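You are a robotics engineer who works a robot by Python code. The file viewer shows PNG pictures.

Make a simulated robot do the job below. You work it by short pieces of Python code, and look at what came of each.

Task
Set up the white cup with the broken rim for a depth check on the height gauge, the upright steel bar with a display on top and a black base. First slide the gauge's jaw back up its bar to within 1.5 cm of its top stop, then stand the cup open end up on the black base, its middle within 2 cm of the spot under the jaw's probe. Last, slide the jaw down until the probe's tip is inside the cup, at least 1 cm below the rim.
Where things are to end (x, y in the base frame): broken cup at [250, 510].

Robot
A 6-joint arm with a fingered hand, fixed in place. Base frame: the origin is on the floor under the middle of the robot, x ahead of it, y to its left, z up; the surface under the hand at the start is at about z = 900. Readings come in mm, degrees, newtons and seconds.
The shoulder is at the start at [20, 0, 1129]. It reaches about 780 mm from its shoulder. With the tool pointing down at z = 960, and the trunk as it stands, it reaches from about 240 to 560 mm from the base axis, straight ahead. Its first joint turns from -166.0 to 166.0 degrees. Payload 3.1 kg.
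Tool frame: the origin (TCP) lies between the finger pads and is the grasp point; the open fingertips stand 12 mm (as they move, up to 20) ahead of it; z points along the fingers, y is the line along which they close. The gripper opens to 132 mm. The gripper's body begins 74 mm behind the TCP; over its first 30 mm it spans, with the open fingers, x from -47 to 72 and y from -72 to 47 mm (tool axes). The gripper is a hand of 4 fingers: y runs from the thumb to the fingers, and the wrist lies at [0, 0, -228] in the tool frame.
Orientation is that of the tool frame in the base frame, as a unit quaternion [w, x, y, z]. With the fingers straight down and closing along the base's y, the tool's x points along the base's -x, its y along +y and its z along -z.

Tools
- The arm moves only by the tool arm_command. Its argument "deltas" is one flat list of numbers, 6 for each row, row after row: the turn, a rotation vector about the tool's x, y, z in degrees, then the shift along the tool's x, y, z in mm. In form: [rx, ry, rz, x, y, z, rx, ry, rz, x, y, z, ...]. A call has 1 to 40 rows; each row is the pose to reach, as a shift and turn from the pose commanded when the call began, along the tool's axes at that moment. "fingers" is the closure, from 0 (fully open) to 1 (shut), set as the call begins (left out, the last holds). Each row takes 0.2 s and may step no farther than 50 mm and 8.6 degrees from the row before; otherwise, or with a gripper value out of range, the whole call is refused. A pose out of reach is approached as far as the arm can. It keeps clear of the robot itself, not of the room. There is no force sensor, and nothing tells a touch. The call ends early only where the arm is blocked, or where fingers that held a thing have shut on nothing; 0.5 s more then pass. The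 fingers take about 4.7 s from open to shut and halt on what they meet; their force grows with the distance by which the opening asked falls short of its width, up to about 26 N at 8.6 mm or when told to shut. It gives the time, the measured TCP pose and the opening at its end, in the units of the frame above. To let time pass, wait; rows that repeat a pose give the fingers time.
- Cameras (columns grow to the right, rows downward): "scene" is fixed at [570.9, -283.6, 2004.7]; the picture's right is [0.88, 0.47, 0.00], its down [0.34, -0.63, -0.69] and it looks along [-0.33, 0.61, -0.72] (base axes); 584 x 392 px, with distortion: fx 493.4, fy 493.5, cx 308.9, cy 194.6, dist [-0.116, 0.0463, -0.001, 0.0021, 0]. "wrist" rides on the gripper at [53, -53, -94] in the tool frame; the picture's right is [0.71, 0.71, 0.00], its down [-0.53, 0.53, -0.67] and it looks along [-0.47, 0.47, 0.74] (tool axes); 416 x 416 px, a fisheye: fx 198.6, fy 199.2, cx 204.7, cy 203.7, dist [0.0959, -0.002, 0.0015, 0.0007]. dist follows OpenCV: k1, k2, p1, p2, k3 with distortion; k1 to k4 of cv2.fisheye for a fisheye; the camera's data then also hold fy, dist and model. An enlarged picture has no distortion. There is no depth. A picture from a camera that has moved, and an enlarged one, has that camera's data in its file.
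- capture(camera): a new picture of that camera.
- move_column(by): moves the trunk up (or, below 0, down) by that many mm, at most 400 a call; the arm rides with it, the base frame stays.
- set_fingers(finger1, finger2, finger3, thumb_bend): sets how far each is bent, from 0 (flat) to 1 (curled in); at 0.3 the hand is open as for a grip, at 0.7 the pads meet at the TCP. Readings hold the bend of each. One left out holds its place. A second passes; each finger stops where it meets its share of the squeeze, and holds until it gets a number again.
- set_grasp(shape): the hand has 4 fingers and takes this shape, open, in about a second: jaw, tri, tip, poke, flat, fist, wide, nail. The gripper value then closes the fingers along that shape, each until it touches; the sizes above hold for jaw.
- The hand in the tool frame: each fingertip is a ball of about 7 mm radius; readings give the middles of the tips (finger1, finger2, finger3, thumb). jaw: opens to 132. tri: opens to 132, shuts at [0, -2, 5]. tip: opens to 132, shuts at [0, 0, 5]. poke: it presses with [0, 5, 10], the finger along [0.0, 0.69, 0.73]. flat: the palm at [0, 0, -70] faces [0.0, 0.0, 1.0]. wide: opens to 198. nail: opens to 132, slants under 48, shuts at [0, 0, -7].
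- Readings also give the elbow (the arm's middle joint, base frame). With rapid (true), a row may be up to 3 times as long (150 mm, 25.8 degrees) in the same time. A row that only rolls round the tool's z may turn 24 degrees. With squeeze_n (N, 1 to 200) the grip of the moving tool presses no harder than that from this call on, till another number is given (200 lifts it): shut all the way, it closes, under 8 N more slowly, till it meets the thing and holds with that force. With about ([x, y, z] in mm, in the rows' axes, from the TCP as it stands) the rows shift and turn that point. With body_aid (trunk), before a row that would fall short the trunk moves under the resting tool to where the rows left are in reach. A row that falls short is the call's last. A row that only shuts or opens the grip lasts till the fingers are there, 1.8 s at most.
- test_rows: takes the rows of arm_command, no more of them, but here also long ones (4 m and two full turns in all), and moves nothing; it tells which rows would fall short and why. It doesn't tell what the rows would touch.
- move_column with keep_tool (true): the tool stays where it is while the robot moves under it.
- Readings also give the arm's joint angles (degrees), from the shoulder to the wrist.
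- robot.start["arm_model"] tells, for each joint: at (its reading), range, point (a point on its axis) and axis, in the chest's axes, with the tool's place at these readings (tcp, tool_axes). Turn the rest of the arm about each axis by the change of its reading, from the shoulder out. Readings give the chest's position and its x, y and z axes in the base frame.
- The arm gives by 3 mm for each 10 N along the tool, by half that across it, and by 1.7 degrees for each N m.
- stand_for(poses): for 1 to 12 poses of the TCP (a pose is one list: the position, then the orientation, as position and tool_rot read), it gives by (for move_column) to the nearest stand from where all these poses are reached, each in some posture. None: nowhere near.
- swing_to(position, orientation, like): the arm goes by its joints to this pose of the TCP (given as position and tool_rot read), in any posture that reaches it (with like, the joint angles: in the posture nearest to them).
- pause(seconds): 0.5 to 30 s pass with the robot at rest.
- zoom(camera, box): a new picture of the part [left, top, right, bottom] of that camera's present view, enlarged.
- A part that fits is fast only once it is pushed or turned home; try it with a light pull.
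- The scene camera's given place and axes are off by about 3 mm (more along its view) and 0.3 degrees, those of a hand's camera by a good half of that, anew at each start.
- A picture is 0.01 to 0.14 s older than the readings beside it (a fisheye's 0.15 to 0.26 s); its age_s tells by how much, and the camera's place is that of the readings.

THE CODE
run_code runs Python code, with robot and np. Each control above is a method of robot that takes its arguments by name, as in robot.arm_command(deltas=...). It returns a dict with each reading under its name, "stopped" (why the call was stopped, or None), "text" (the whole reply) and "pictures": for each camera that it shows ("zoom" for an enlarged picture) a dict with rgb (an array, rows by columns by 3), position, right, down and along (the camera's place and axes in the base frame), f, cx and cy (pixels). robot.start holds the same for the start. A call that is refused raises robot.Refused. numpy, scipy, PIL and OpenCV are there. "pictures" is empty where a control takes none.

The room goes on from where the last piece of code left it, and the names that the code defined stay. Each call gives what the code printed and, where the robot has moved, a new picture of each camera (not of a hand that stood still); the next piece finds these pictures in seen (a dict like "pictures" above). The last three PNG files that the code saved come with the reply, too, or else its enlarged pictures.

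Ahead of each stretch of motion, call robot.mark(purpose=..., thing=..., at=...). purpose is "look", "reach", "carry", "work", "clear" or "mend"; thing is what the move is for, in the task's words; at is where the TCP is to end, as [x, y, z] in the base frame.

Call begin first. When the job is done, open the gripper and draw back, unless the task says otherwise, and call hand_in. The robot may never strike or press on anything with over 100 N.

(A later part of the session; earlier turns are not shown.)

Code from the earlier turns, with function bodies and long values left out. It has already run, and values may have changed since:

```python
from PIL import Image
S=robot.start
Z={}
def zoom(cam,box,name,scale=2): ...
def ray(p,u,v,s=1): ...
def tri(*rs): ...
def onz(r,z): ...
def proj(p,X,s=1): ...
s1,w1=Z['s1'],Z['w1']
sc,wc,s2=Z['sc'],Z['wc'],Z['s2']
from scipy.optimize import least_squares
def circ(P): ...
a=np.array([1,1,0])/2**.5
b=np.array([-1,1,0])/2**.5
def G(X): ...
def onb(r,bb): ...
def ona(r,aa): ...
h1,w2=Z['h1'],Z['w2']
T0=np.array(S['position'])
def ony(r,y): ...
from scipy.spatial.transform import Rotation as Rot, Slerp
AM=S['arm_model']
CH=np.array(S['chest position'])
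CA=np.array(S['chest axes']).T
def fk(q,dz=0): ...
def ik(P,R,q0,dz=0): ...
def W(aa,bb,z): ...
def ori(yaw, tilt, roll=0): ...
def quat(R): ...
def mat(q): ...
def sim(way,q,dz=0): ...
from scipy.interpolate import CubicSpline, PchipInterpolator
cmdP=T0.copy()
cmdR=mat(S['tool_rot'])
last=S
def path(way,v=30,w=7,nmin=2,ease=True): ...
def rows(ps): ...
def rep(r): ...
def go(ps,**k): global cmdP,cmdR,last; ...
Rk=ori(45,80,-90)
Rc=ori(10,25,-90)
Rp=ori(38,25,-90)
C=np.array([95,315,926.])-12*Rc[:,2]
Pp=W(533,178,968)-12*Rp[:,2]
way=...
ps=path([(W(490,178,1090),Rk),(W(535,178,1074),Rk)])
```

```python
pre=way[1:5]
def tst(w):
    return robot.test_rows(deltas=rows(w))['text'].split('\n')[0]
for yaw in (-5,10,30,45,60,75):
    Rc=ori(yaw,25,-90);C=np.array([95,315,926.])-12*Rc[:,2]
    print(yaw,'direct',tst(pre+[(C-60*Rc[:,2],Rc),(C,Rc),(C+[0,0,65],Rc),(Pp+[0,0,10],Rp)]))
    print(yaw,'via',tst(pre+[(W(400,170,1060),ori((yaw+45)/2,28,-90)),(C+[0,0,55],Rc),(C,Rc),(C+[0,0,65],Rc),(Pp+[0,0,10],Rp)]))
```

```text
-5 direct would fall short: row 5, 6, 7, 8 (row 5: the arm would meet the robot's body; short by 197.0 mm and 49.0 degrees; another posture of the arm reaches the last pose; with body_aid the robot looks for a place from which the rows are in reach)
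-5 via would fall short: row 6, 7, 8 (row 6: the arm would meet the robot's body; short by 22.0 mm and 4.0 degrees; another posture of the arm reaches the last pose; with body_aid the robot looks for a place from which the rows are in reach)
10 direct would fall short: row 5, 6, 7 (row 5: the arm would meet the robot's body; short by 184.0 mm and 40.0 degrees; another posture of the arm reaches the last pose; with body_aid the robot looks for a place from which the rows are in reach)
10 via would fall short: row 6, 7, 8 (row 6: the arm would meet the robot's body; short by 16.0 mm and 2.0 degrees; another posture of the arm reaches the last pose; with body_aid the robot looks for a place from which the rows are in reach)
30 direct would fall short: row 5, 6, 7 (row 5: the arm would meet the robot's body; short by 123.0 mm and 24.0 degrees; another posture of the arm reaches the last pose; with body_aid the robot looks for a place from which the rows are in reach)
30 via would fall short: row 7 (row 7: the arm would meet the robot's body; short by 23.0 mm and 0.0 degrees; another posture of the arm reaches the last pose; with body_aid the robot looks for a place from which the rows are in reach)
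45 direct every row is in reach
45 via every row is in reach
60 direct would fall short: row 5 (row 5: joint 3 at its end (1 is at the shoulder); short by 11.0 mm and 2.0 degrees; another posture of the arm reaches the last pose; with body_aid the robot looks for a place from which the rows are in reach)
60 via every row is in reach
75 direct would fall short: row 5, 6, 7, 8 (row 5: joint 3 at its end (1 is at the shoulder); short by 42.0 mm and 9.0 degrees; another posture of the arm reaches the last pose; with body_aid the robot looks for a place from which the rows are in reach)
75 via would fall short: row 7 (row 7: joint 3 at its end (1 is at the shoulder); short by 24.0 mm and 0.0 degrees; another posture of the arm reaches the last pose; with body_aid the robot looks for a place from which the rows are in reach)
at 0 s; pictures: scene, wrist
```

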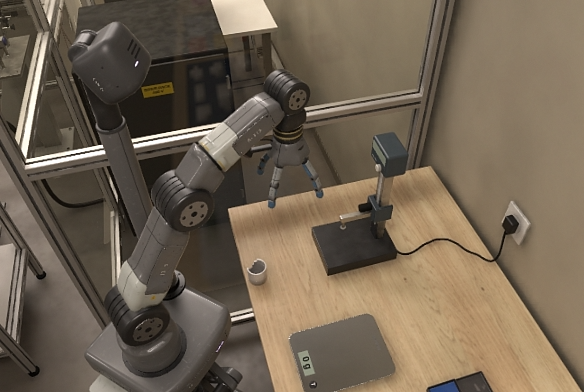

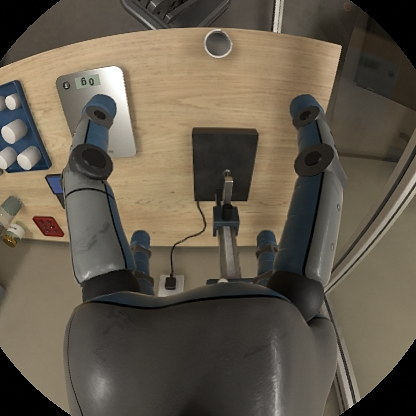

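```python
robot.mark(purpose='reach',thing="gauge's jaw",at=W(574,178,1067).round().tolist())
ps=path([(W(490,178,1090),Rk),(W(535,178,1074),Rk)])
go(ps,fingers=0.64,squeeze_n=20)
zoom('scene',[310,175,410,250],'s3')
zoom('wrist',[110,80,310,280],'w3');
```

```text
t 5.2 stopped None pos [ 251.1  503.6 1076.9] G [ 533.7  178.5 1076.9] err [-1.3  0.5  2.9] rot err [-0.06  0.28 -0.19] gap 47.3 [0.56, 0.56, 0.56, 0.56] [-78.1, 35.1, 0.0, 114.7, -139.1, 55.5, 25.6] [-254.0, 131.0]
 tips [[534.3, 157.5, 1055.4], [535.3, 199.7, 1054.7], [542.4, 200.4, 1097.2], [542.3, 157.1, 1096.7]] [[29.8, -0.1, 4.5], [0.4, 30.2, 5.5], [-30.7, 0.3, 4.9], [0.2, -30.0, 5.1]]
s3 (391, 584, 3) 2561.4 25.4 101.9
w3 (416, 416, 3) 348.6 195.1 262.5
at 5 s; pictures: scene, wrist, s3.png, w3.png
```

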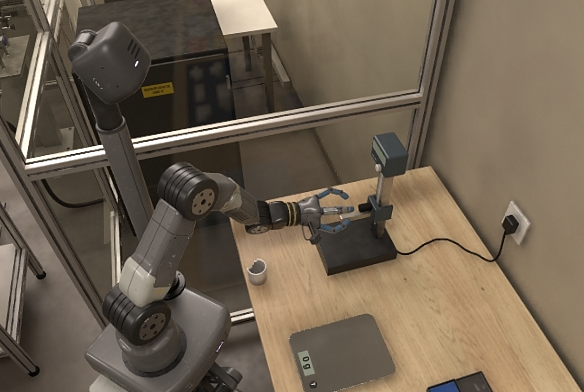

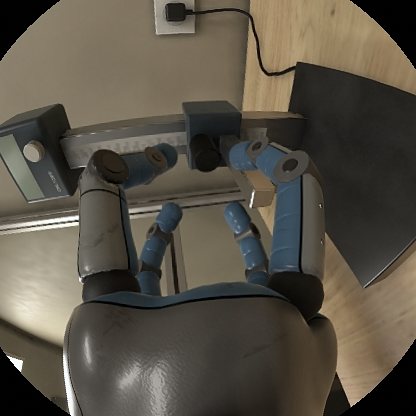

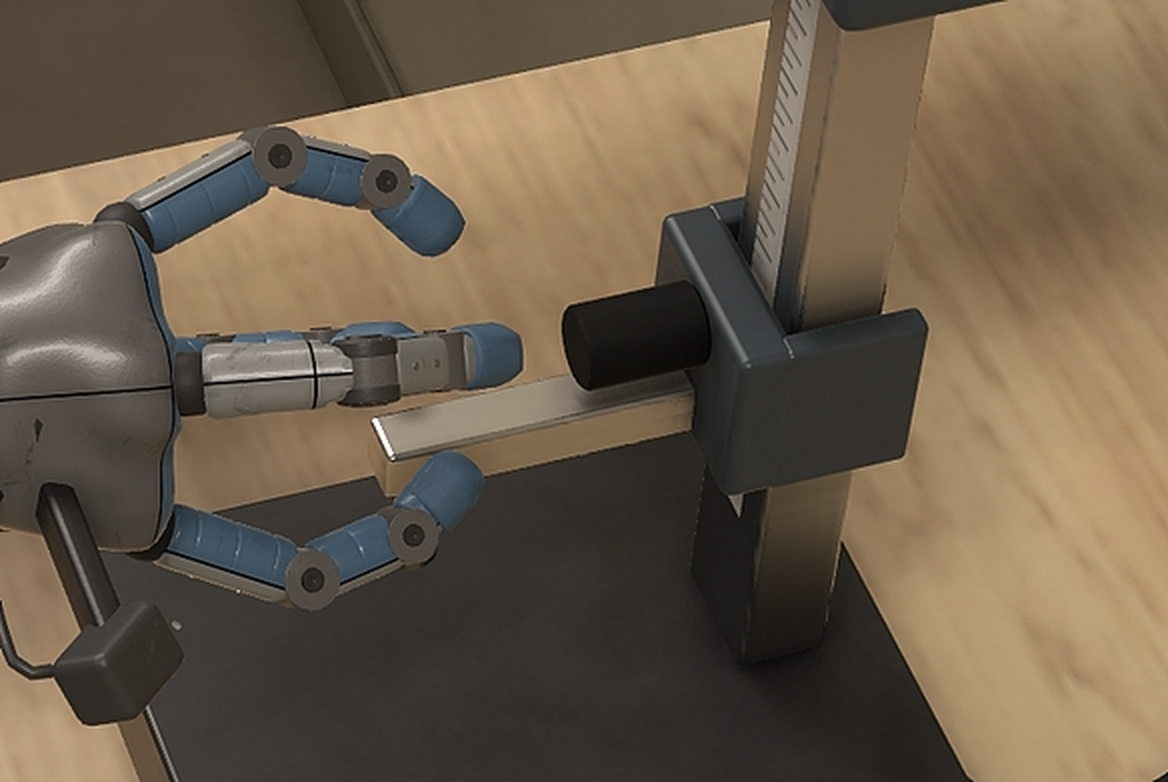

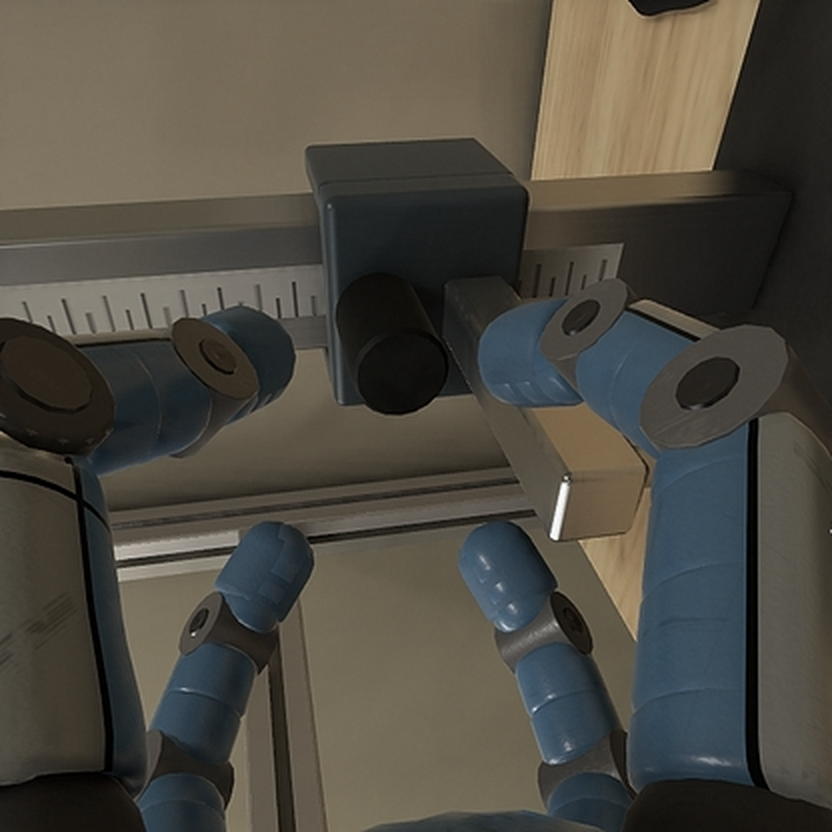

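```python
w3,s3=Z['w3'],Z['s3']
def T(*rs):
    x,e=tri(*rs);return G(x),e
for k,(p,q,r) in {'knob':((446,304),(386,462),(401,371)),'arm top near':((214,442),(367,216),(566,476)),'arm top far':((193,394),(433,216),(555,538)),'slider top front near':((659,326),(263,603),(327,195))}.items():
    print(k,'w1+w3',T(ray(w1,*q,2),ray(w3,*r,2)),'all',T(ray(s1,*p,2),ray(w1,*q,2),ray(w3,*r,2)),'s+w3',T(ray(s1,*p,2),ray(w3,*r,2)))
P=np.array(last['position']);R=mat(last['tool_rot'])
for t in last['fingertips']: print(proj(s3,P+R@np.array(t),2),proj(w3,P+R@np.array(t),2))
zoom('wrist',[0,95,130,225],'w4');
```

```text
knob w1+w3 (array([ 573.3,  177.8, 1066.5]), [0.1, 0.1]) all (array([ 573.1,  177.1, 1065.9]), [1.5, 0.9, 0.8]) s+w3 (array([ 572.3,  176.3, 1066.2]), [1.0, 1.0])
arm top near w1+w3 (array([ 523.3,  171.3, 1049. ]), [0.4, 0.4]) all (array([ 523.2,  170.6, 1048.3]), [1.8, 1.0, 1.1]) s+w3 (array([ 521.7,  168.4, 1049.9]), [1.0, 1.0])
arm top far w1+w3 (array([ 523.3,  184.6, 1048.8]), [0.3, 0.3]) all (array([ 523.3,  184. , 1048.1]), [1.7, 0.9, 1.0]) s+w3 (array([ 521.9,  181.7, 1049.6]), [1.0, 1.0])
slider top front near w1+w3 (array([ 605.9,  151.8, 1076.9]), [0.9, 0.9]) all (array([ 606.7,  151.3, 1076. ]), [1.5, 1.4, 1.1]) s+w3 (array([ 606.1,  150.2, 1076.6]), [0.9, 0.9])
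[453.70417574 460.48257244] [518.1976936 370.7970758]
[400.26040811 339.52419864] [494.48682505 557.98453718]
[435.1115845  214.40148987] [277.45566754 563.01871823]
[495.70499556 341.07567898] [250.92949444 367.41593003]
w4 (416, 416, 3) 357.8 555.5 328.9
at 5 s; pictures: w4.png
```

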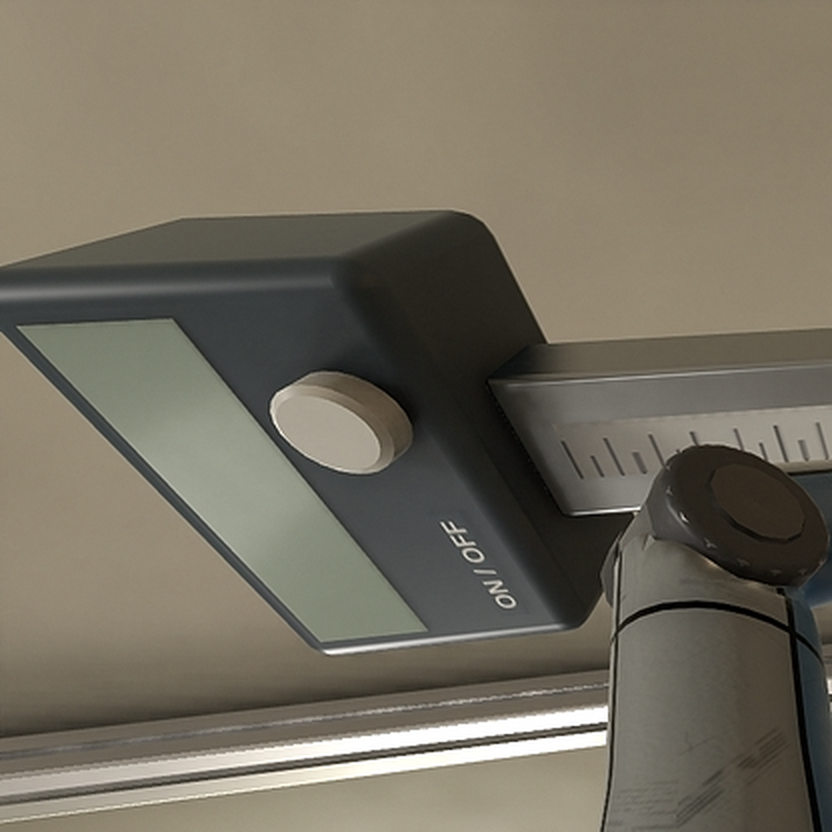

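```python
w4=Z['w4']
print('bar top near',G(ona(ray(w4,487,380,2),622)),G(ona(ray(w4,562,515,2),622)),'scale top',G(ona(ray(w4,553,423,2),621.5)))
print('button',T(ray(s2,423,519,2),ray(w4,325,428,2),ray(w2,331,612,2)))
print('slider top',G(ona(ray(w3,324,260,2),607)),G(onb(ray(w3,305,147,2),151)),'bot',G(onb(ray(w3,476,139,2),151)),G(ona(ray(w3,523,260,2),607)))
print('scale bot',G(ona(ray(w3,624,243,2),621.5)),'bar foot',G(ona(ray(w3,791,192,2),622)))
print('arm end bot',G(ona(ray(w3,647,475,2),522.5)))
```

```text
bar top near [ 622.   161.5 1199.7] [ 622.   195.3 1200.4] scale top [ 621.5  171.8 1191.1]
button (array([ 597.4,  160.1, 1215.9]), [1.1, 0.8, 0.7])
slider top [ 607.   165.6 1078.7] [ 648.4  151.  1078.3] bot [ 648.1  151.  1031.2] [ 607.   169.1 1029. ]
scale bot [621.5 172.3 994.8] bar foot [622.  161.7 948.4]
arm end bot [ 522.5  171.9 1035.6]
at 5 s; pictures: none, as the robot has not moved
```

```python
robot.mark(purpose='reach',thing="gauge's jaw",at=W(581,178,1067.5).round().tolist())
go(path([(W(581.5,177.7,1066),Rk)],v=22))
go([(cmdP,cmdR)],fingers=1.0,squeeze_n=20)
zoom('scene',[325,175,405,240],'s4')
zoom('wrist',[130,100,290,260],'w5');
```

```text
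t 6.5 stopped None pos [ 285.   536.3 1066.9] G [ 580.7  177.7 1066.9] err [-0.8 -0.   0.9] rot err [-0.27  0.34 -0.06] gap 47.3 [0.56, 0.56, 0.56, 0.56] [-74.4, 41.7, 0.0, 103.4, -141.0, 50.5, 23.6] [-254.0, 131.0]
 tips [[581.3, 156.6, 1045.4], [582.3, 198.8, 1044.6], [589.5, 199.6, 1087.2], [589.6, 156.3, 1086.7]] [[29.8, -0.1, 4.5], [0.4, 30.2, 5.5], [-30.7, 0.3, 4.9], [0.2, -30.0, 5.1]]
t 8.6 stopped None pos [ 285.   535.8 1069.2] G [ 580.4  177.3 1069.2] err [-1.1 -0.4  3.2] rot err [-0.13  0.41 -0.05] gap 15.2 [0.65, 0.63, 0.67, 0.67] [-74.4, 41.7, 0.0, 103.3, -141.1, 50.5, 23.7] [-254.0, 131.0]
 tips [[583.9, 167.1, 1057.2], [582.4, 190.9, 1054.9], [586.8, 185.6, 1077.3], [585.6, 170.5, 1075.4]] [[15.2, 0.6, 5.6], [0.2, 19.3, 4.6], [-12.3, -0.6, 4.8], [-0.2, -9.8, 4.0]]
s4 (391, 584, 3) 2959.3 -45.8 117.7
w5 (416, 416, 3) 462.2 192.8 273.2
at 9 s; pictures: scene, wrist, s4.png, w5.png
```

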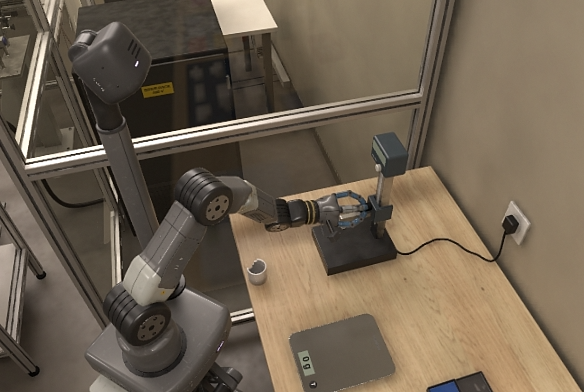

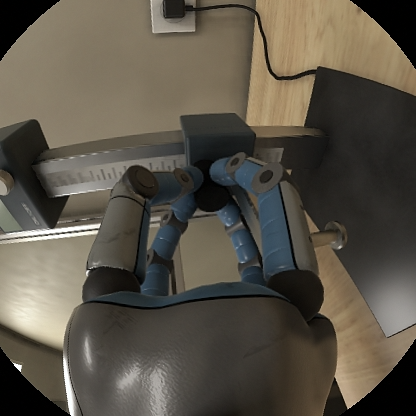

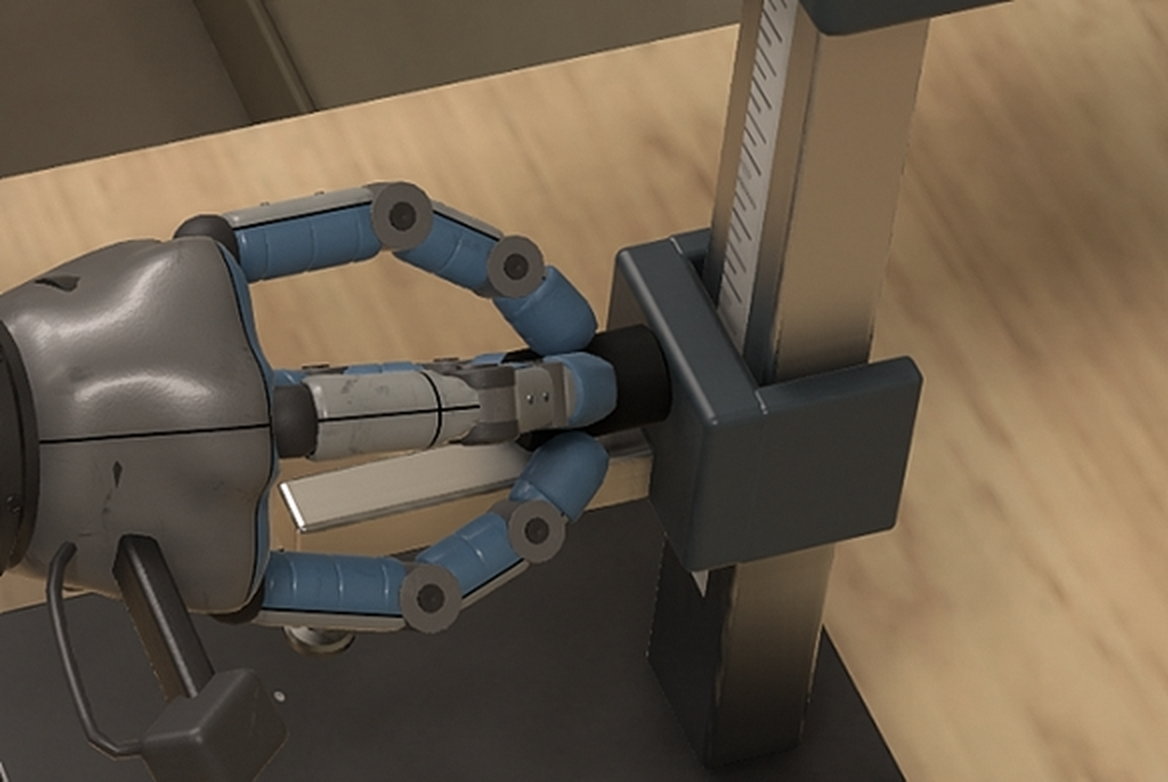

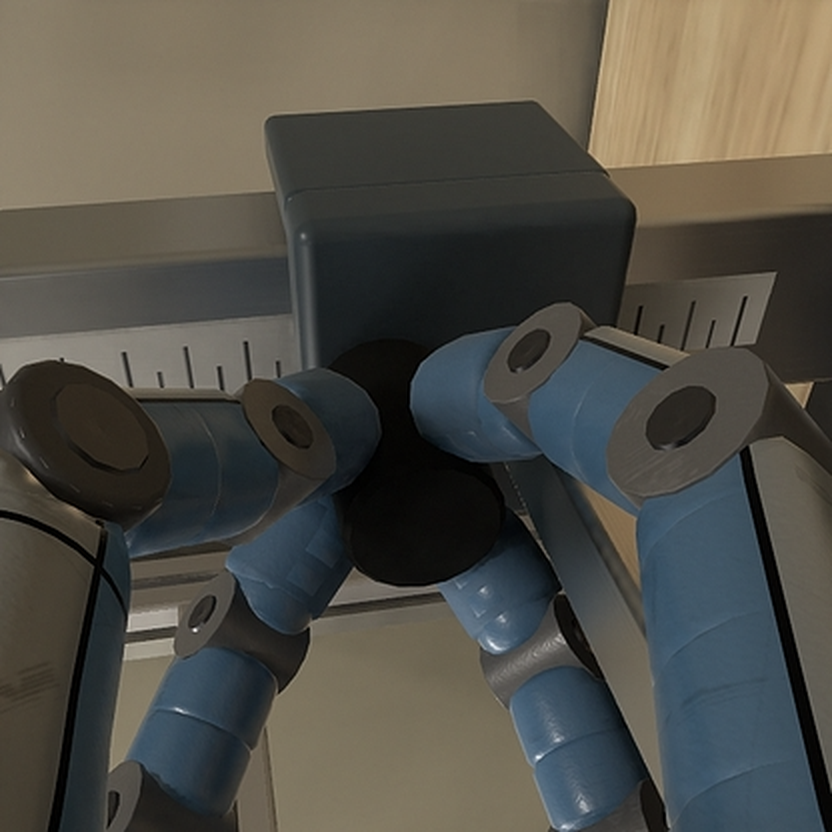

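```python
zoom('wrist',[295,200,370,275],'w6')
robot.mark(purpose='work',thing="gauge's jaw",at=W(581,178,1169).round().tolist())
go(path([(W(581.5,177.7,1168),Rk)],v=11))
zoom('scene',[320,125,430,275],'s5')
zoom('wrist',[110,90,290,270],'w7');
```

```text
w6 (416, 416, 3) 739.4 -353.9 50.6
t 11.1 stopped stopped in row 11: the held thing left the tool; the commanded pose is now the measured one pos [ 283.9  535.6 1163.2] G [ 579.5  178.  1163.2] err [-2.   0.3 -4.8] rot err [ 0.2   0.15 -0.11] gap 0.1 [0.68, 0.69, 0.68, 0.7] [-74.3, 28.8, 0.0, 101.5, -131.3, 40.0, 9.8] [-254.0, 131.0]
 tips [[584.1, 171.8, 1155.8], [583.8, 184.1, 1156.4], [587.4, 183.4, 1166.8], [586.0, 173.5, 1165.6]] [[8.9, 0.2, 5.8], [-0.1, 8.5, 5.4], [-7.3, 0.4, 7.2], [0.7, -5.6, 6.0]]
t: 11.1
position: [283.9, 535.6, 1163.2]
tool_rot: [0.643, -0.54, 0.543, 0.001]
finger_gap: 0.1
shape: jaw
bend: [0.68, 0.69, 0.68, 0.7]
fingertips: [[8.9, 0.2, 5.8], [-0.1, 8.5, 5.4], [-7.3, 0.4, 7.2], [0.7, -5.6, 6.0]]
joint angles: [-74.3, 28.8, 0.0, 101.5, -131.3, 40.0, 9.8]
elbow: [64.2, 157.2, 1352.5]
joints allow a turn about the tool's z of: [160.0, -180.0]
trunk travel left (down, up): [-254.0, 131.0]
chest position: [0.2, 2.2, 1128.4]
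chest axes: [[1.0, 0.0, -0.0003], [0.0, 1.0, -0.0016], [0.0003, 0.0016, 1.0]]
stopped in row 11: the held thing left the tool; the commanded pose is now the measured one
s5 (391, 584, 3) 1276.9 119.5 181.2
w7 (416, 416, 3) 399.9 219.9 267.2
at 11 s; pictures: scene, wrist, w6.png, s5.png, w7.png
```

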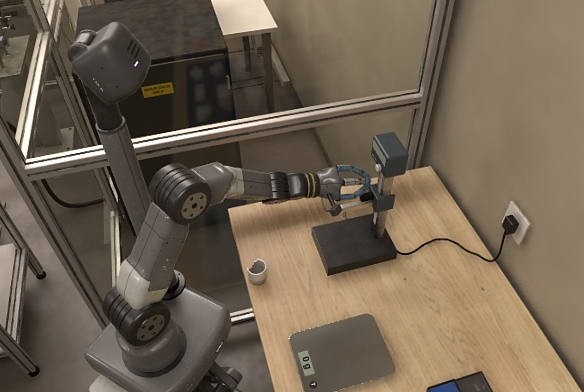

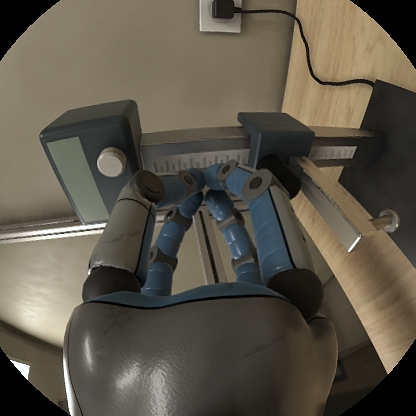

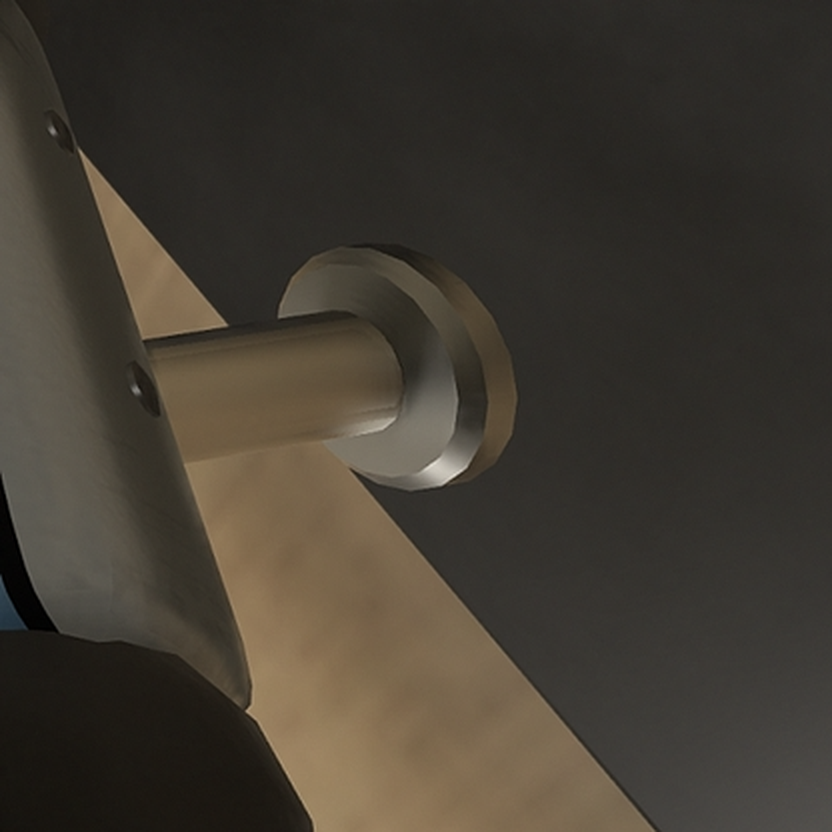

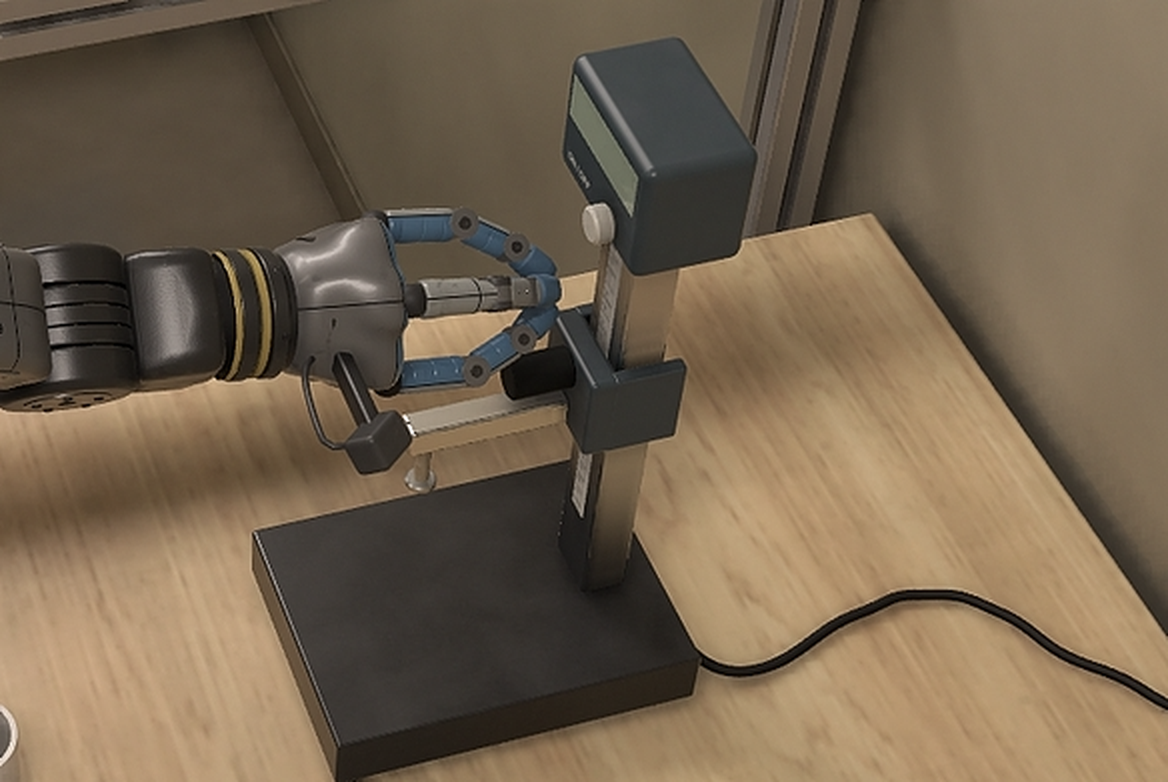

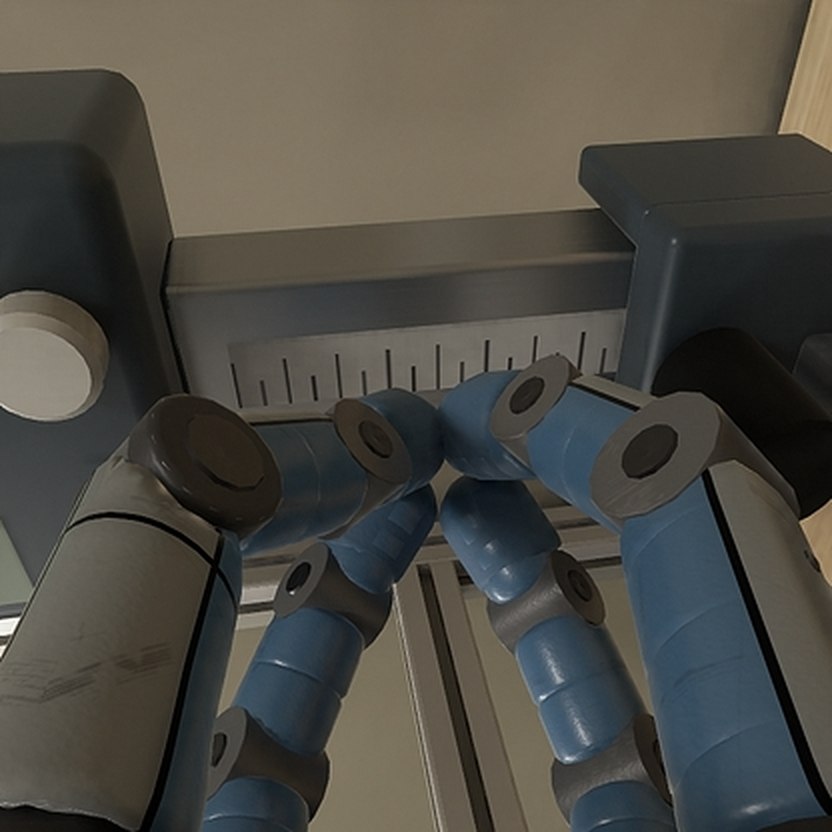

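```python
cmdP=np.array(last['position']);cmdR=mat(last['tool_rot'])
w7,w6=Z['w7'],Z['w6']
print('slider top',G(onb(ray(w7,580,152,2),151)),G(ona(ray(w7,626,310,2),621.5)),'head',G(ona(ray(w7,166,290,2),622)),'scale top',G(ona(ray(w7,228,344,2),621.5)))
print('disc top centre before',G(onb(ray(w6,368,368,2),178)),'disc bottom near',G(onb(ray(w6,418,362,2),178)))
g2=zoom('scene',[300,120,440,285],'g2')
d=np.abs(g2['rgb'].astype(int)-Z['g']['rgb'].astype(int)).clip(0,63).astype(np.uint8)*4
Image.fromarray(d).resize((1168,782)).save('diff.png')
zoom('scene',[330,175,410,235],'s6');
```

```text
slider top [ 647.1  151.  1123.7] [ 621.5  172.2 1120.1] head [ 622.   161.4 1203.2] scale top [ 621.5  172.1 1194.8]
disc top centre before [ 533.1  178.  1007.5] disc bottom near [ 533.   178.  1004.1]
g2 (391, 584, 3) 1158.9 146.9 176.6
s6 (391, 584, 3) 3203.7 -106.3 127.5
at 11 s; pictures: g2.png, diff.png, s6.png
```

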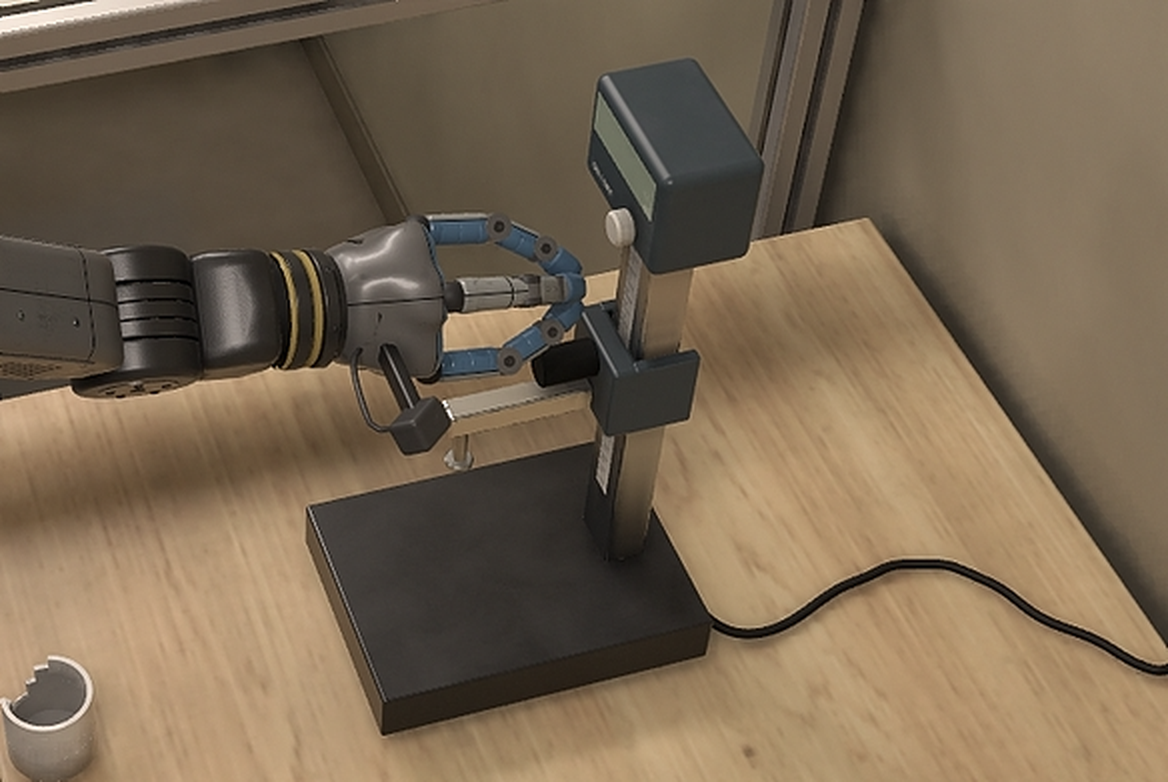

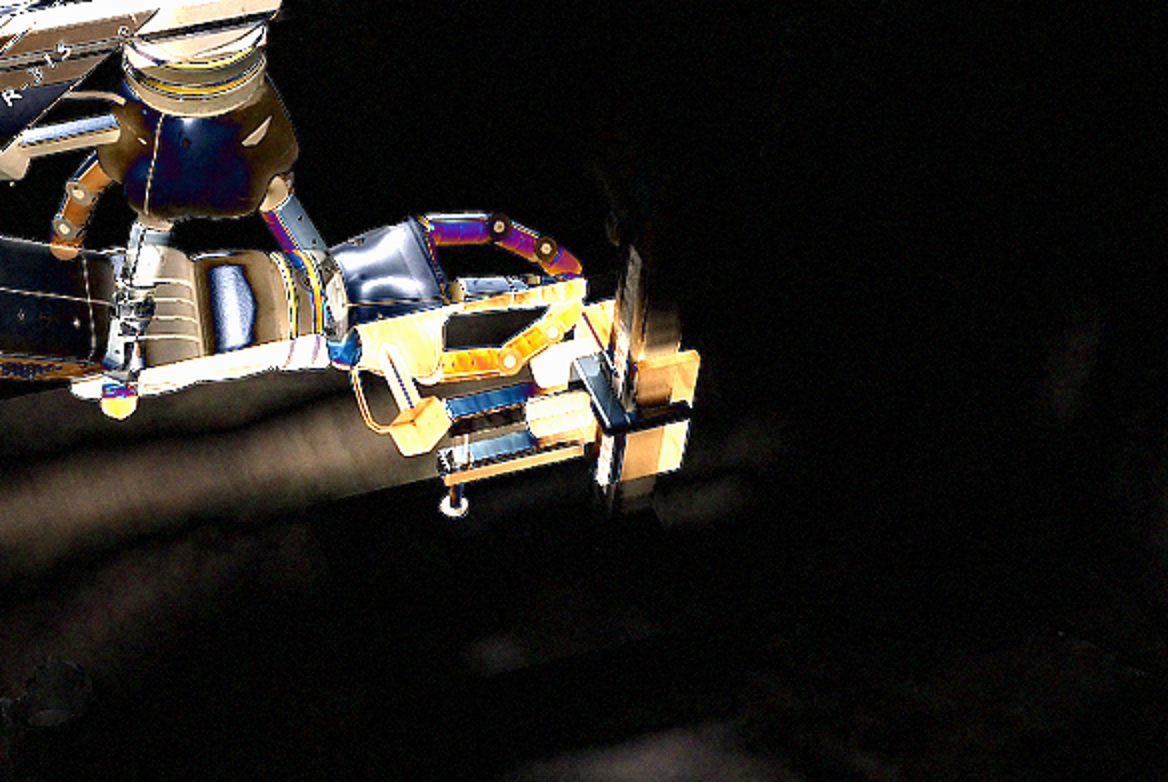

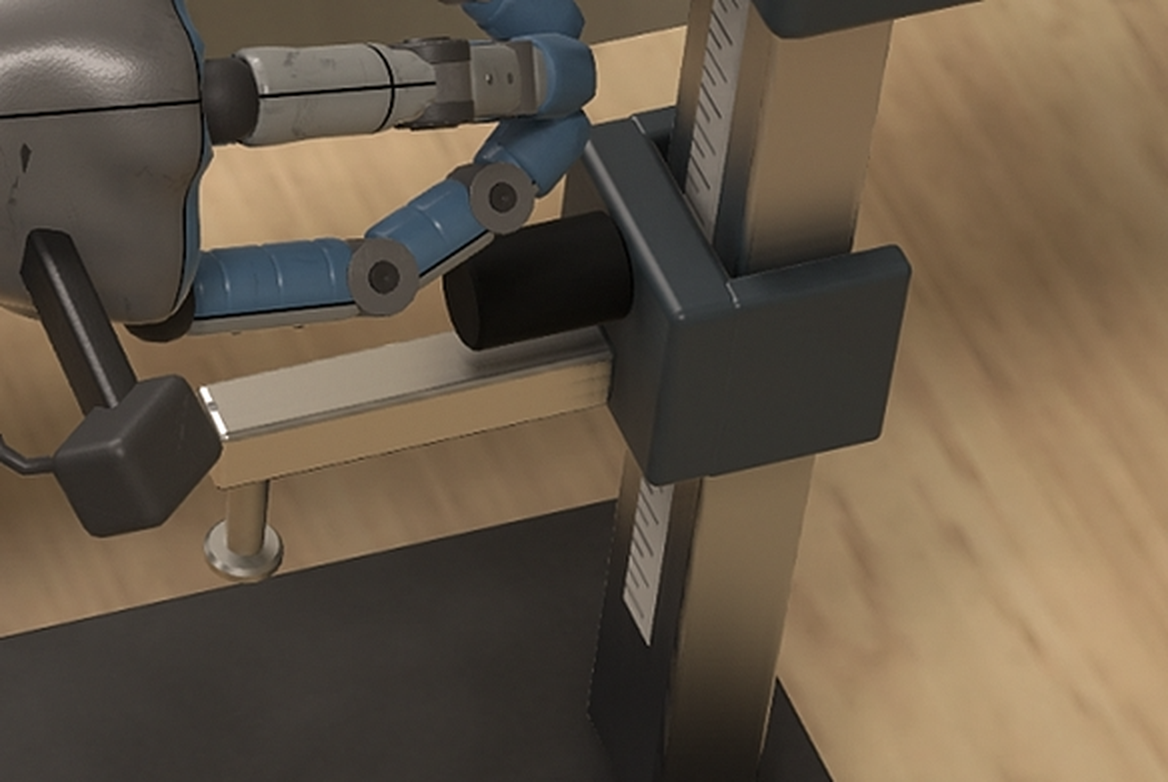

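```python
s6=Z['s6']
print(G(onb(ray(s6,680,318,2),152)),G(onb(ray(s1,659,326,2),152)))
print(G(onb(ray(s6,226,437,2),171)),G(onb(ray(s1,214,442,2),171)))
camT=mat(S['tool_rot']).T@(S['pictures']['wrist']['position']-T0);print(camT)
print('tcp from picture',G(w7['position']-cmdR@camT),G(seen['wrist']['position']-cmdR@camT),G(cmdP))
w8=zoom('wrist',[110,90,290,270],'w8');print(w8['position'],w7['position'],w8['age_s'])
```

```text
[ 607.8  152.  1112.4] [ 607.7  152.  1072.9]
[ 524.  171. 1085.] [ 523.5  171.  1045.1]
[ 54.71139758 -53.68860242 -94.3024228 ]
tcp from picture [ 580.4  178.6 1164.2] [ 580.4  178.6 1164.2] [ 579.5  178.  1163.2]
w8 (416, 416, 3) 399.9 219.9 267.2
[ 272.4  416.7 1179.5] [ 272.4  416.7 1179.5] 0.202
at 11 s; pictures: w8.png
```

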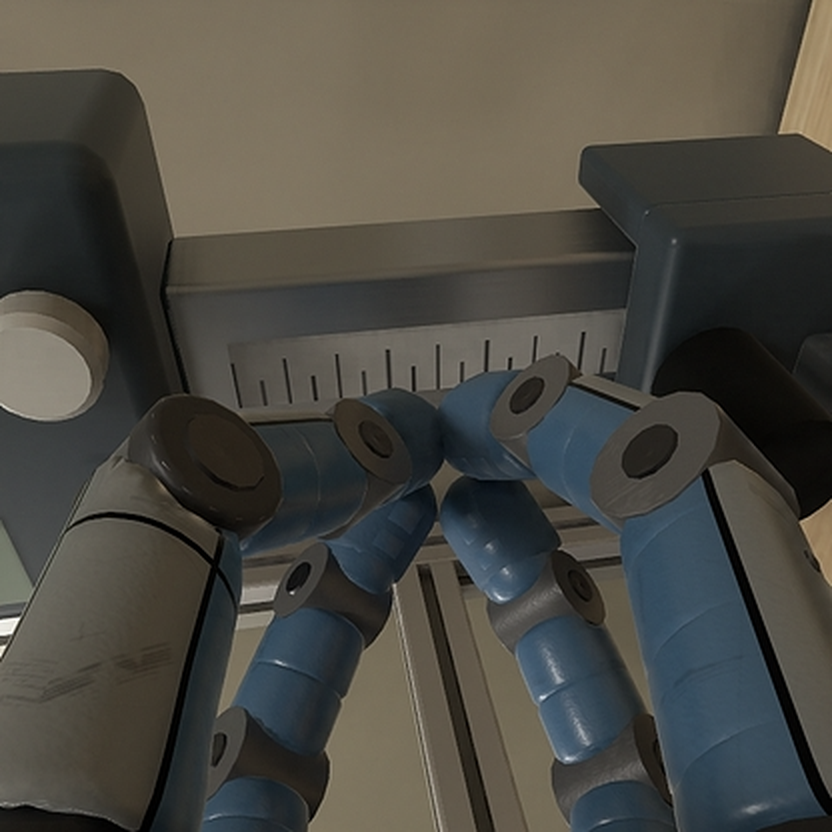

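```python
robot.mark(purpose='mend',thing="gauge's jaw",at=W(580,178,1080).round().tolist())
zs=[1162,1160,1158,1155,1152,1148,1143,1136,1126,1114,1102,1091,1083,1079.5]
go([(W(579.5,178,z),Rk) for z in zs],fingers=0.62)
zoom('wrist',[130,100,290,260],'w9');
```

```text
t 14.3 stopped None pos [ 283.9  536.  1080.1] G [ 579.8  178.3 1080.1] err [0.3 0.3 0.6] rot err [ 0.    0.15 -0.12] gap 50.2 [0.55, 0.55, 0.55, 0.54] [-74.4, 39.9, 0.0, 103.6, -140.5, 49.5, 22.7] [-254.0, 131.0]
 tips [[580.0, 156.0, 1057.1], [581.6, 200.6, 1057.3], [589.5, 200.9, 1101.5], [588.1, 154.8, 1101.0]] [[31.7, 0.2, 4.3], [-0.1, 31.4, 5.8], [-32.1, 0.0, 5.8], [0.9, -32.2, 4.6]]
w9 (416, 416, 3) 462.2 192.8 273.2
at 14 s; pictures: scene, wrist, w9.png
```

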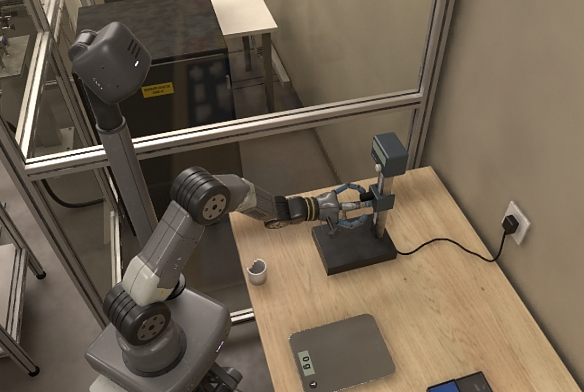

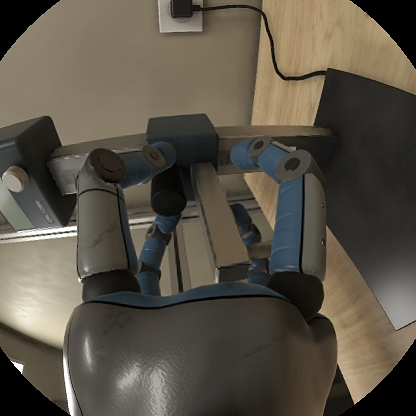

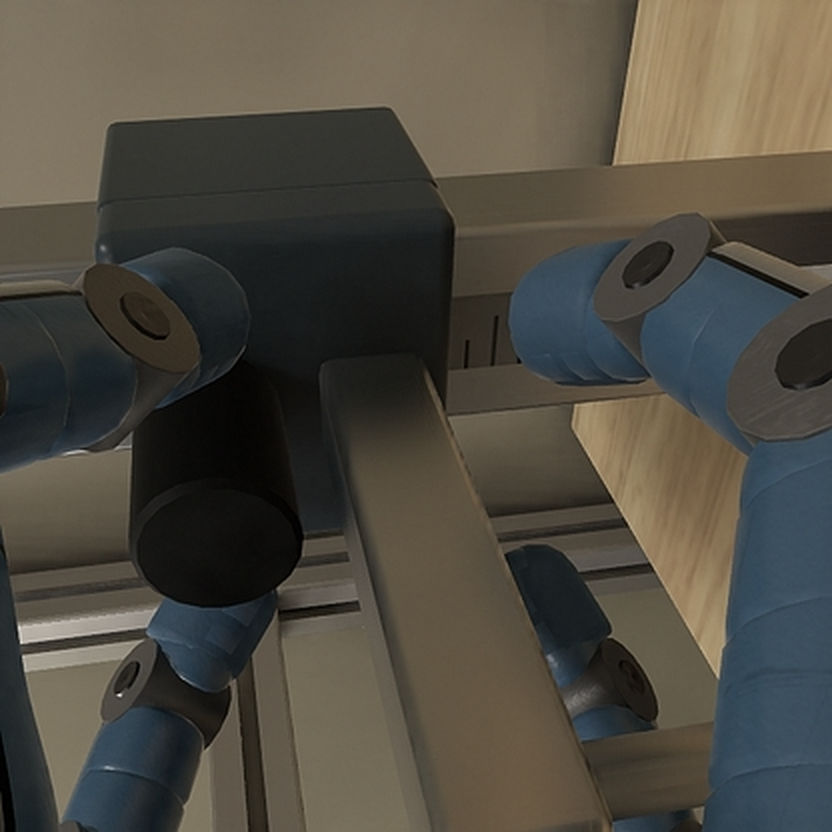

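```python
go([(cmdP,cmdR)],fingers=1.0,squeeze_n=200)
zoom('scene',[330,175,410,235],'s7')
robot.mark(purpose='work',thing="gauge's jaw",at=W(580,178,1088).round().tolist())
go([(W(579.5,178,z),Rk) for z in (1082,1085,1087.5)])
zoom('scene',[330,175,410,235],'s8')
zoom('wrist',[130,100,290,260],'w10');
```

```text
t 16.5 stopped None pos [ 285.1  536.2 1080.1] G [ 580.7  177.6 1080.1] err [ 1.2 -0.4  0.6] rot err [-0.34 -0.2   0.1 ] gap 18.0 [0.68, 0.64, 0.65, 0.65] [-74.3, 39.9, 0.0, 103.6, -140.7, 49.5, 22.3] [-254.0, 131.0]
 tips [[582.8, 169.0, 1071.3], [583.5, 190.0, 1066.5], [587.2, 188.4, 1089.9], [585.2, 169.1, 1088.6]] [[11.9, -0.1, 3.6], [0.2, 17.9, 5.1], [-15.3, -0.1, 4.6], [-0.4, -12.5, 2.9]]
s7 (391, 584, 3) 3203.7 -106.3 127.5
t 17.6 stopped None pos [ 284.4  536.8 1081.2] G [ 580.7  178.5 1081.2] err [ 1.2  0.5 -6.3] rot err [-0.88 -0.06  0.08] gap 17.3 [0.67, 0.63, 0.66, 0.65] [-74.3, 39.1, 0.0, 103.9, -140.1, 48.7, 21.3] [-254.0, 131.0]
 tips [[582.7, 169.5, 1071.3], [583.0, 191.0, 1067.7], [586.4, 187.4, 1088.9], [585.2, 170.0, 1089.7]] [[13.0, 0.4, 3.8], [0.0, 17.9, 4.7], [-12.4, 0.1, 4.2], [-0.4, -12.5, 2.9]]
s8 (391, 584, 3) 3203.7 -106.3 127.5
w10 (416, 416, 3) 462.2 192.8 273.2
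at 18 s; pictures: scene, wrist, s7.png, s8.png, w10.png
```

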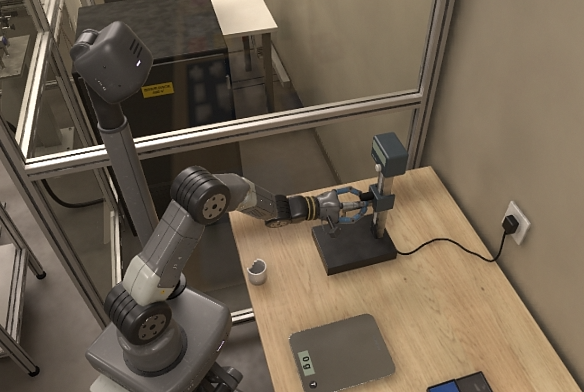

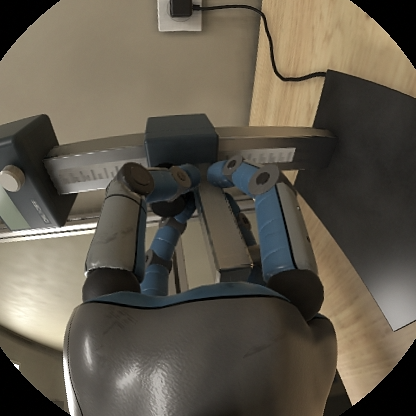

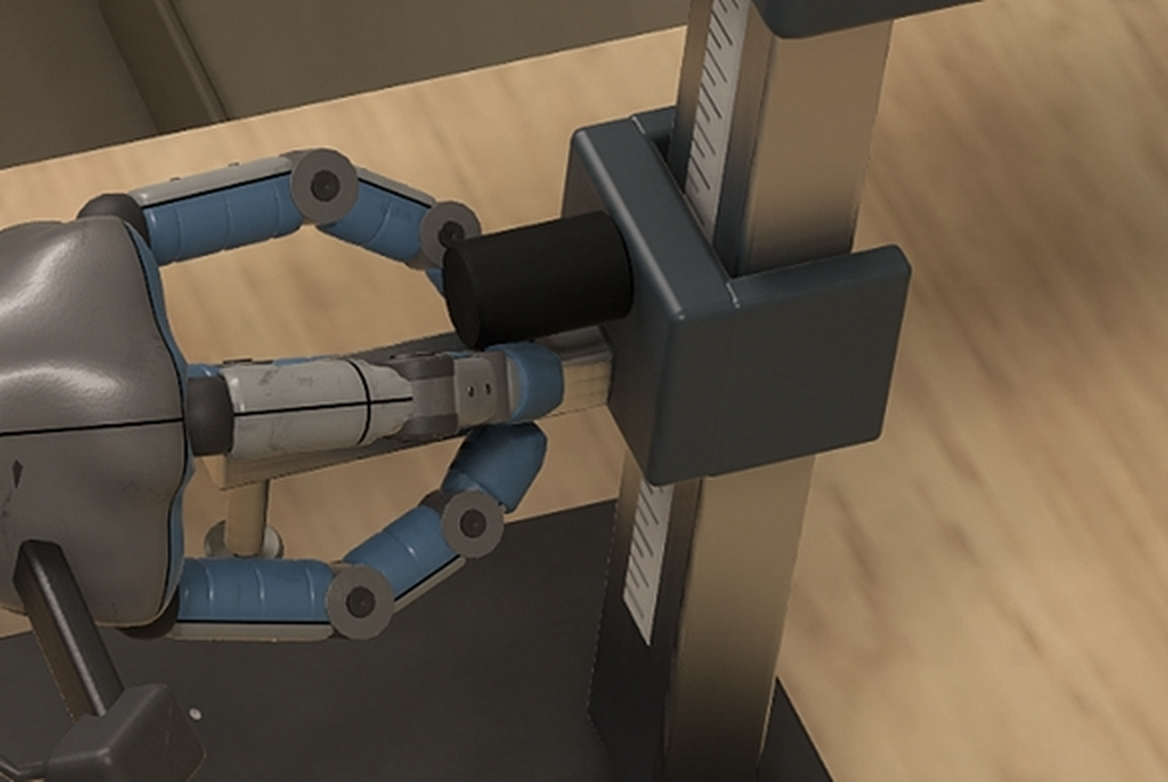

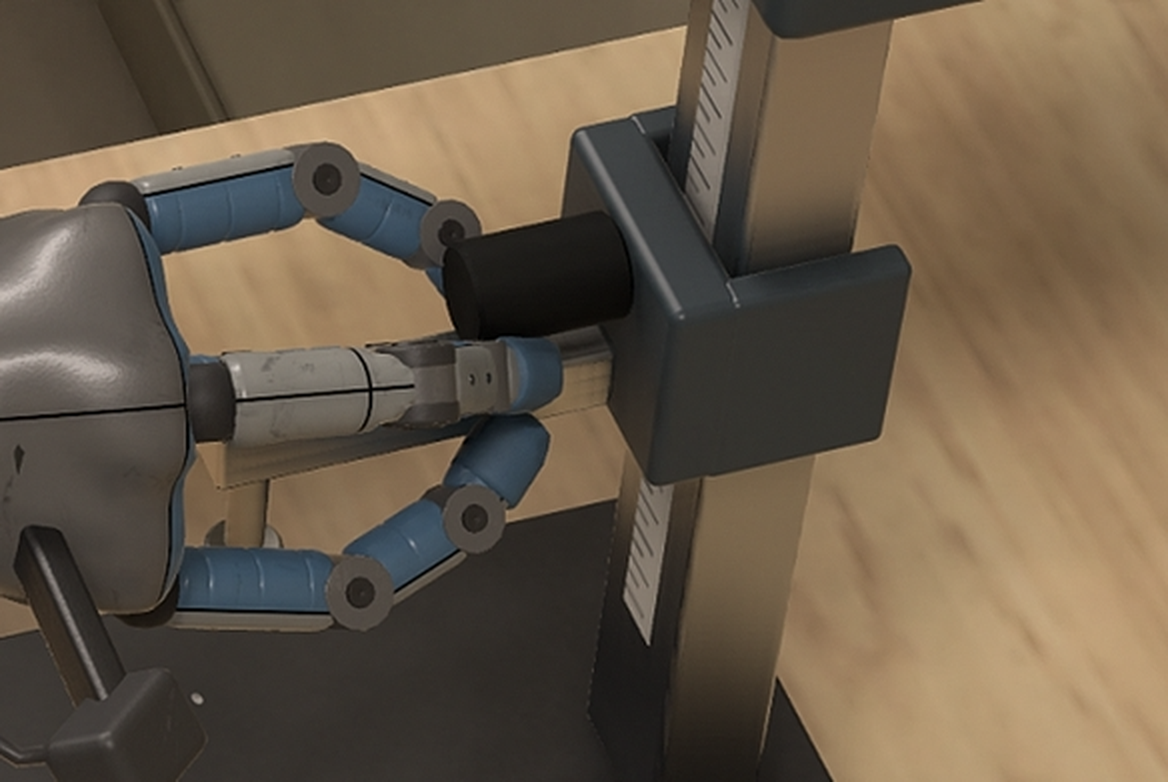

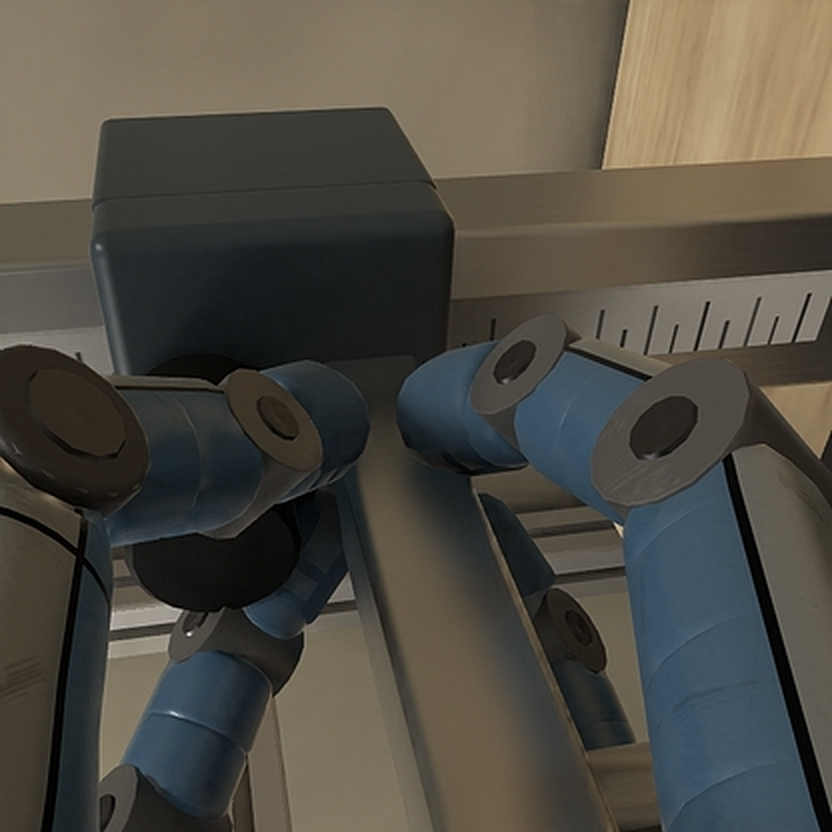

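```python
qf=np.array([-74.4, 39.9, 0.0, 103.6, -140.5, 49.5, 22.7]);qm=np.array(last['joint angles'])
pf,rf=fk(qf);qc,_=ik(pf+[0,0,8],rf,qf)
print('fk free',G(pf),'fk now',G(fk(qm)[0]),'defl',(qm-qc).round(2))
def J(q): return np.array([(fk(q+np.eye(7)[i]*.01)[0]-fk(q)[0])/np.radians(.01) for i in range(7)]).T
print('Jz now',J(qm)[2].round(), 'contrib',(J(qm)[2]*np.radians(qm-qc)).round(2))
print('J start',J(np.array(S['joint angles'])).round())
import cv2
def shift(p,q,box):
    l,t,r,bm=box
    A=cv2.cvtColor(p['rgb'],cv2.COLOR_RGB2GRAY)[t:bm,l:r].astype(np.float32);B=cv2.cvtColor(q['rgb'],cv2.COLOR_RGB2GRAY)[t:bm,l:r].astype(np.float32)
    M=np.eye(2,3,dtype=np.float32);cv2.findTransformECC(A,B,M,cv2.MOTION_TRANSLATION);return M[:,2]
print('slider',shift(Z['s6'],Z['s7'],(430,110,470,230)),shift(Z['s7'],Z['s8'],(430,110,470,230)),'head',shift(Z['s7'],Z['s8'],(370,0,490,30)))
```

```text
fk free [ 578.3  177.4 1081.5] fk now [ 577.5  176.3 1084.3] defl [ 0.1   0.39  0.    0.27 -0.25  0.09 -0.41]
Jz now [   0. -584.    0. -385.  -66.  206.    0.] contrib [ 0.   -3.96  0.   -1.84  0.28  0.34 -0.  ]
J start [[ 360.   53.    0.  -38. -194.  -91.    0.]
 [-156.  123.    0.  -88.   84. -209.   -0.]
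 [  -0. -392.    0. -238.    0.   -0.    0.]]
slider [-0.03585363  0.12536271] [ 0.01650374 -0.13997386] head [-0.04187402  0.00284642]
at 18 s; pictures: none, as the robot has not moved
```

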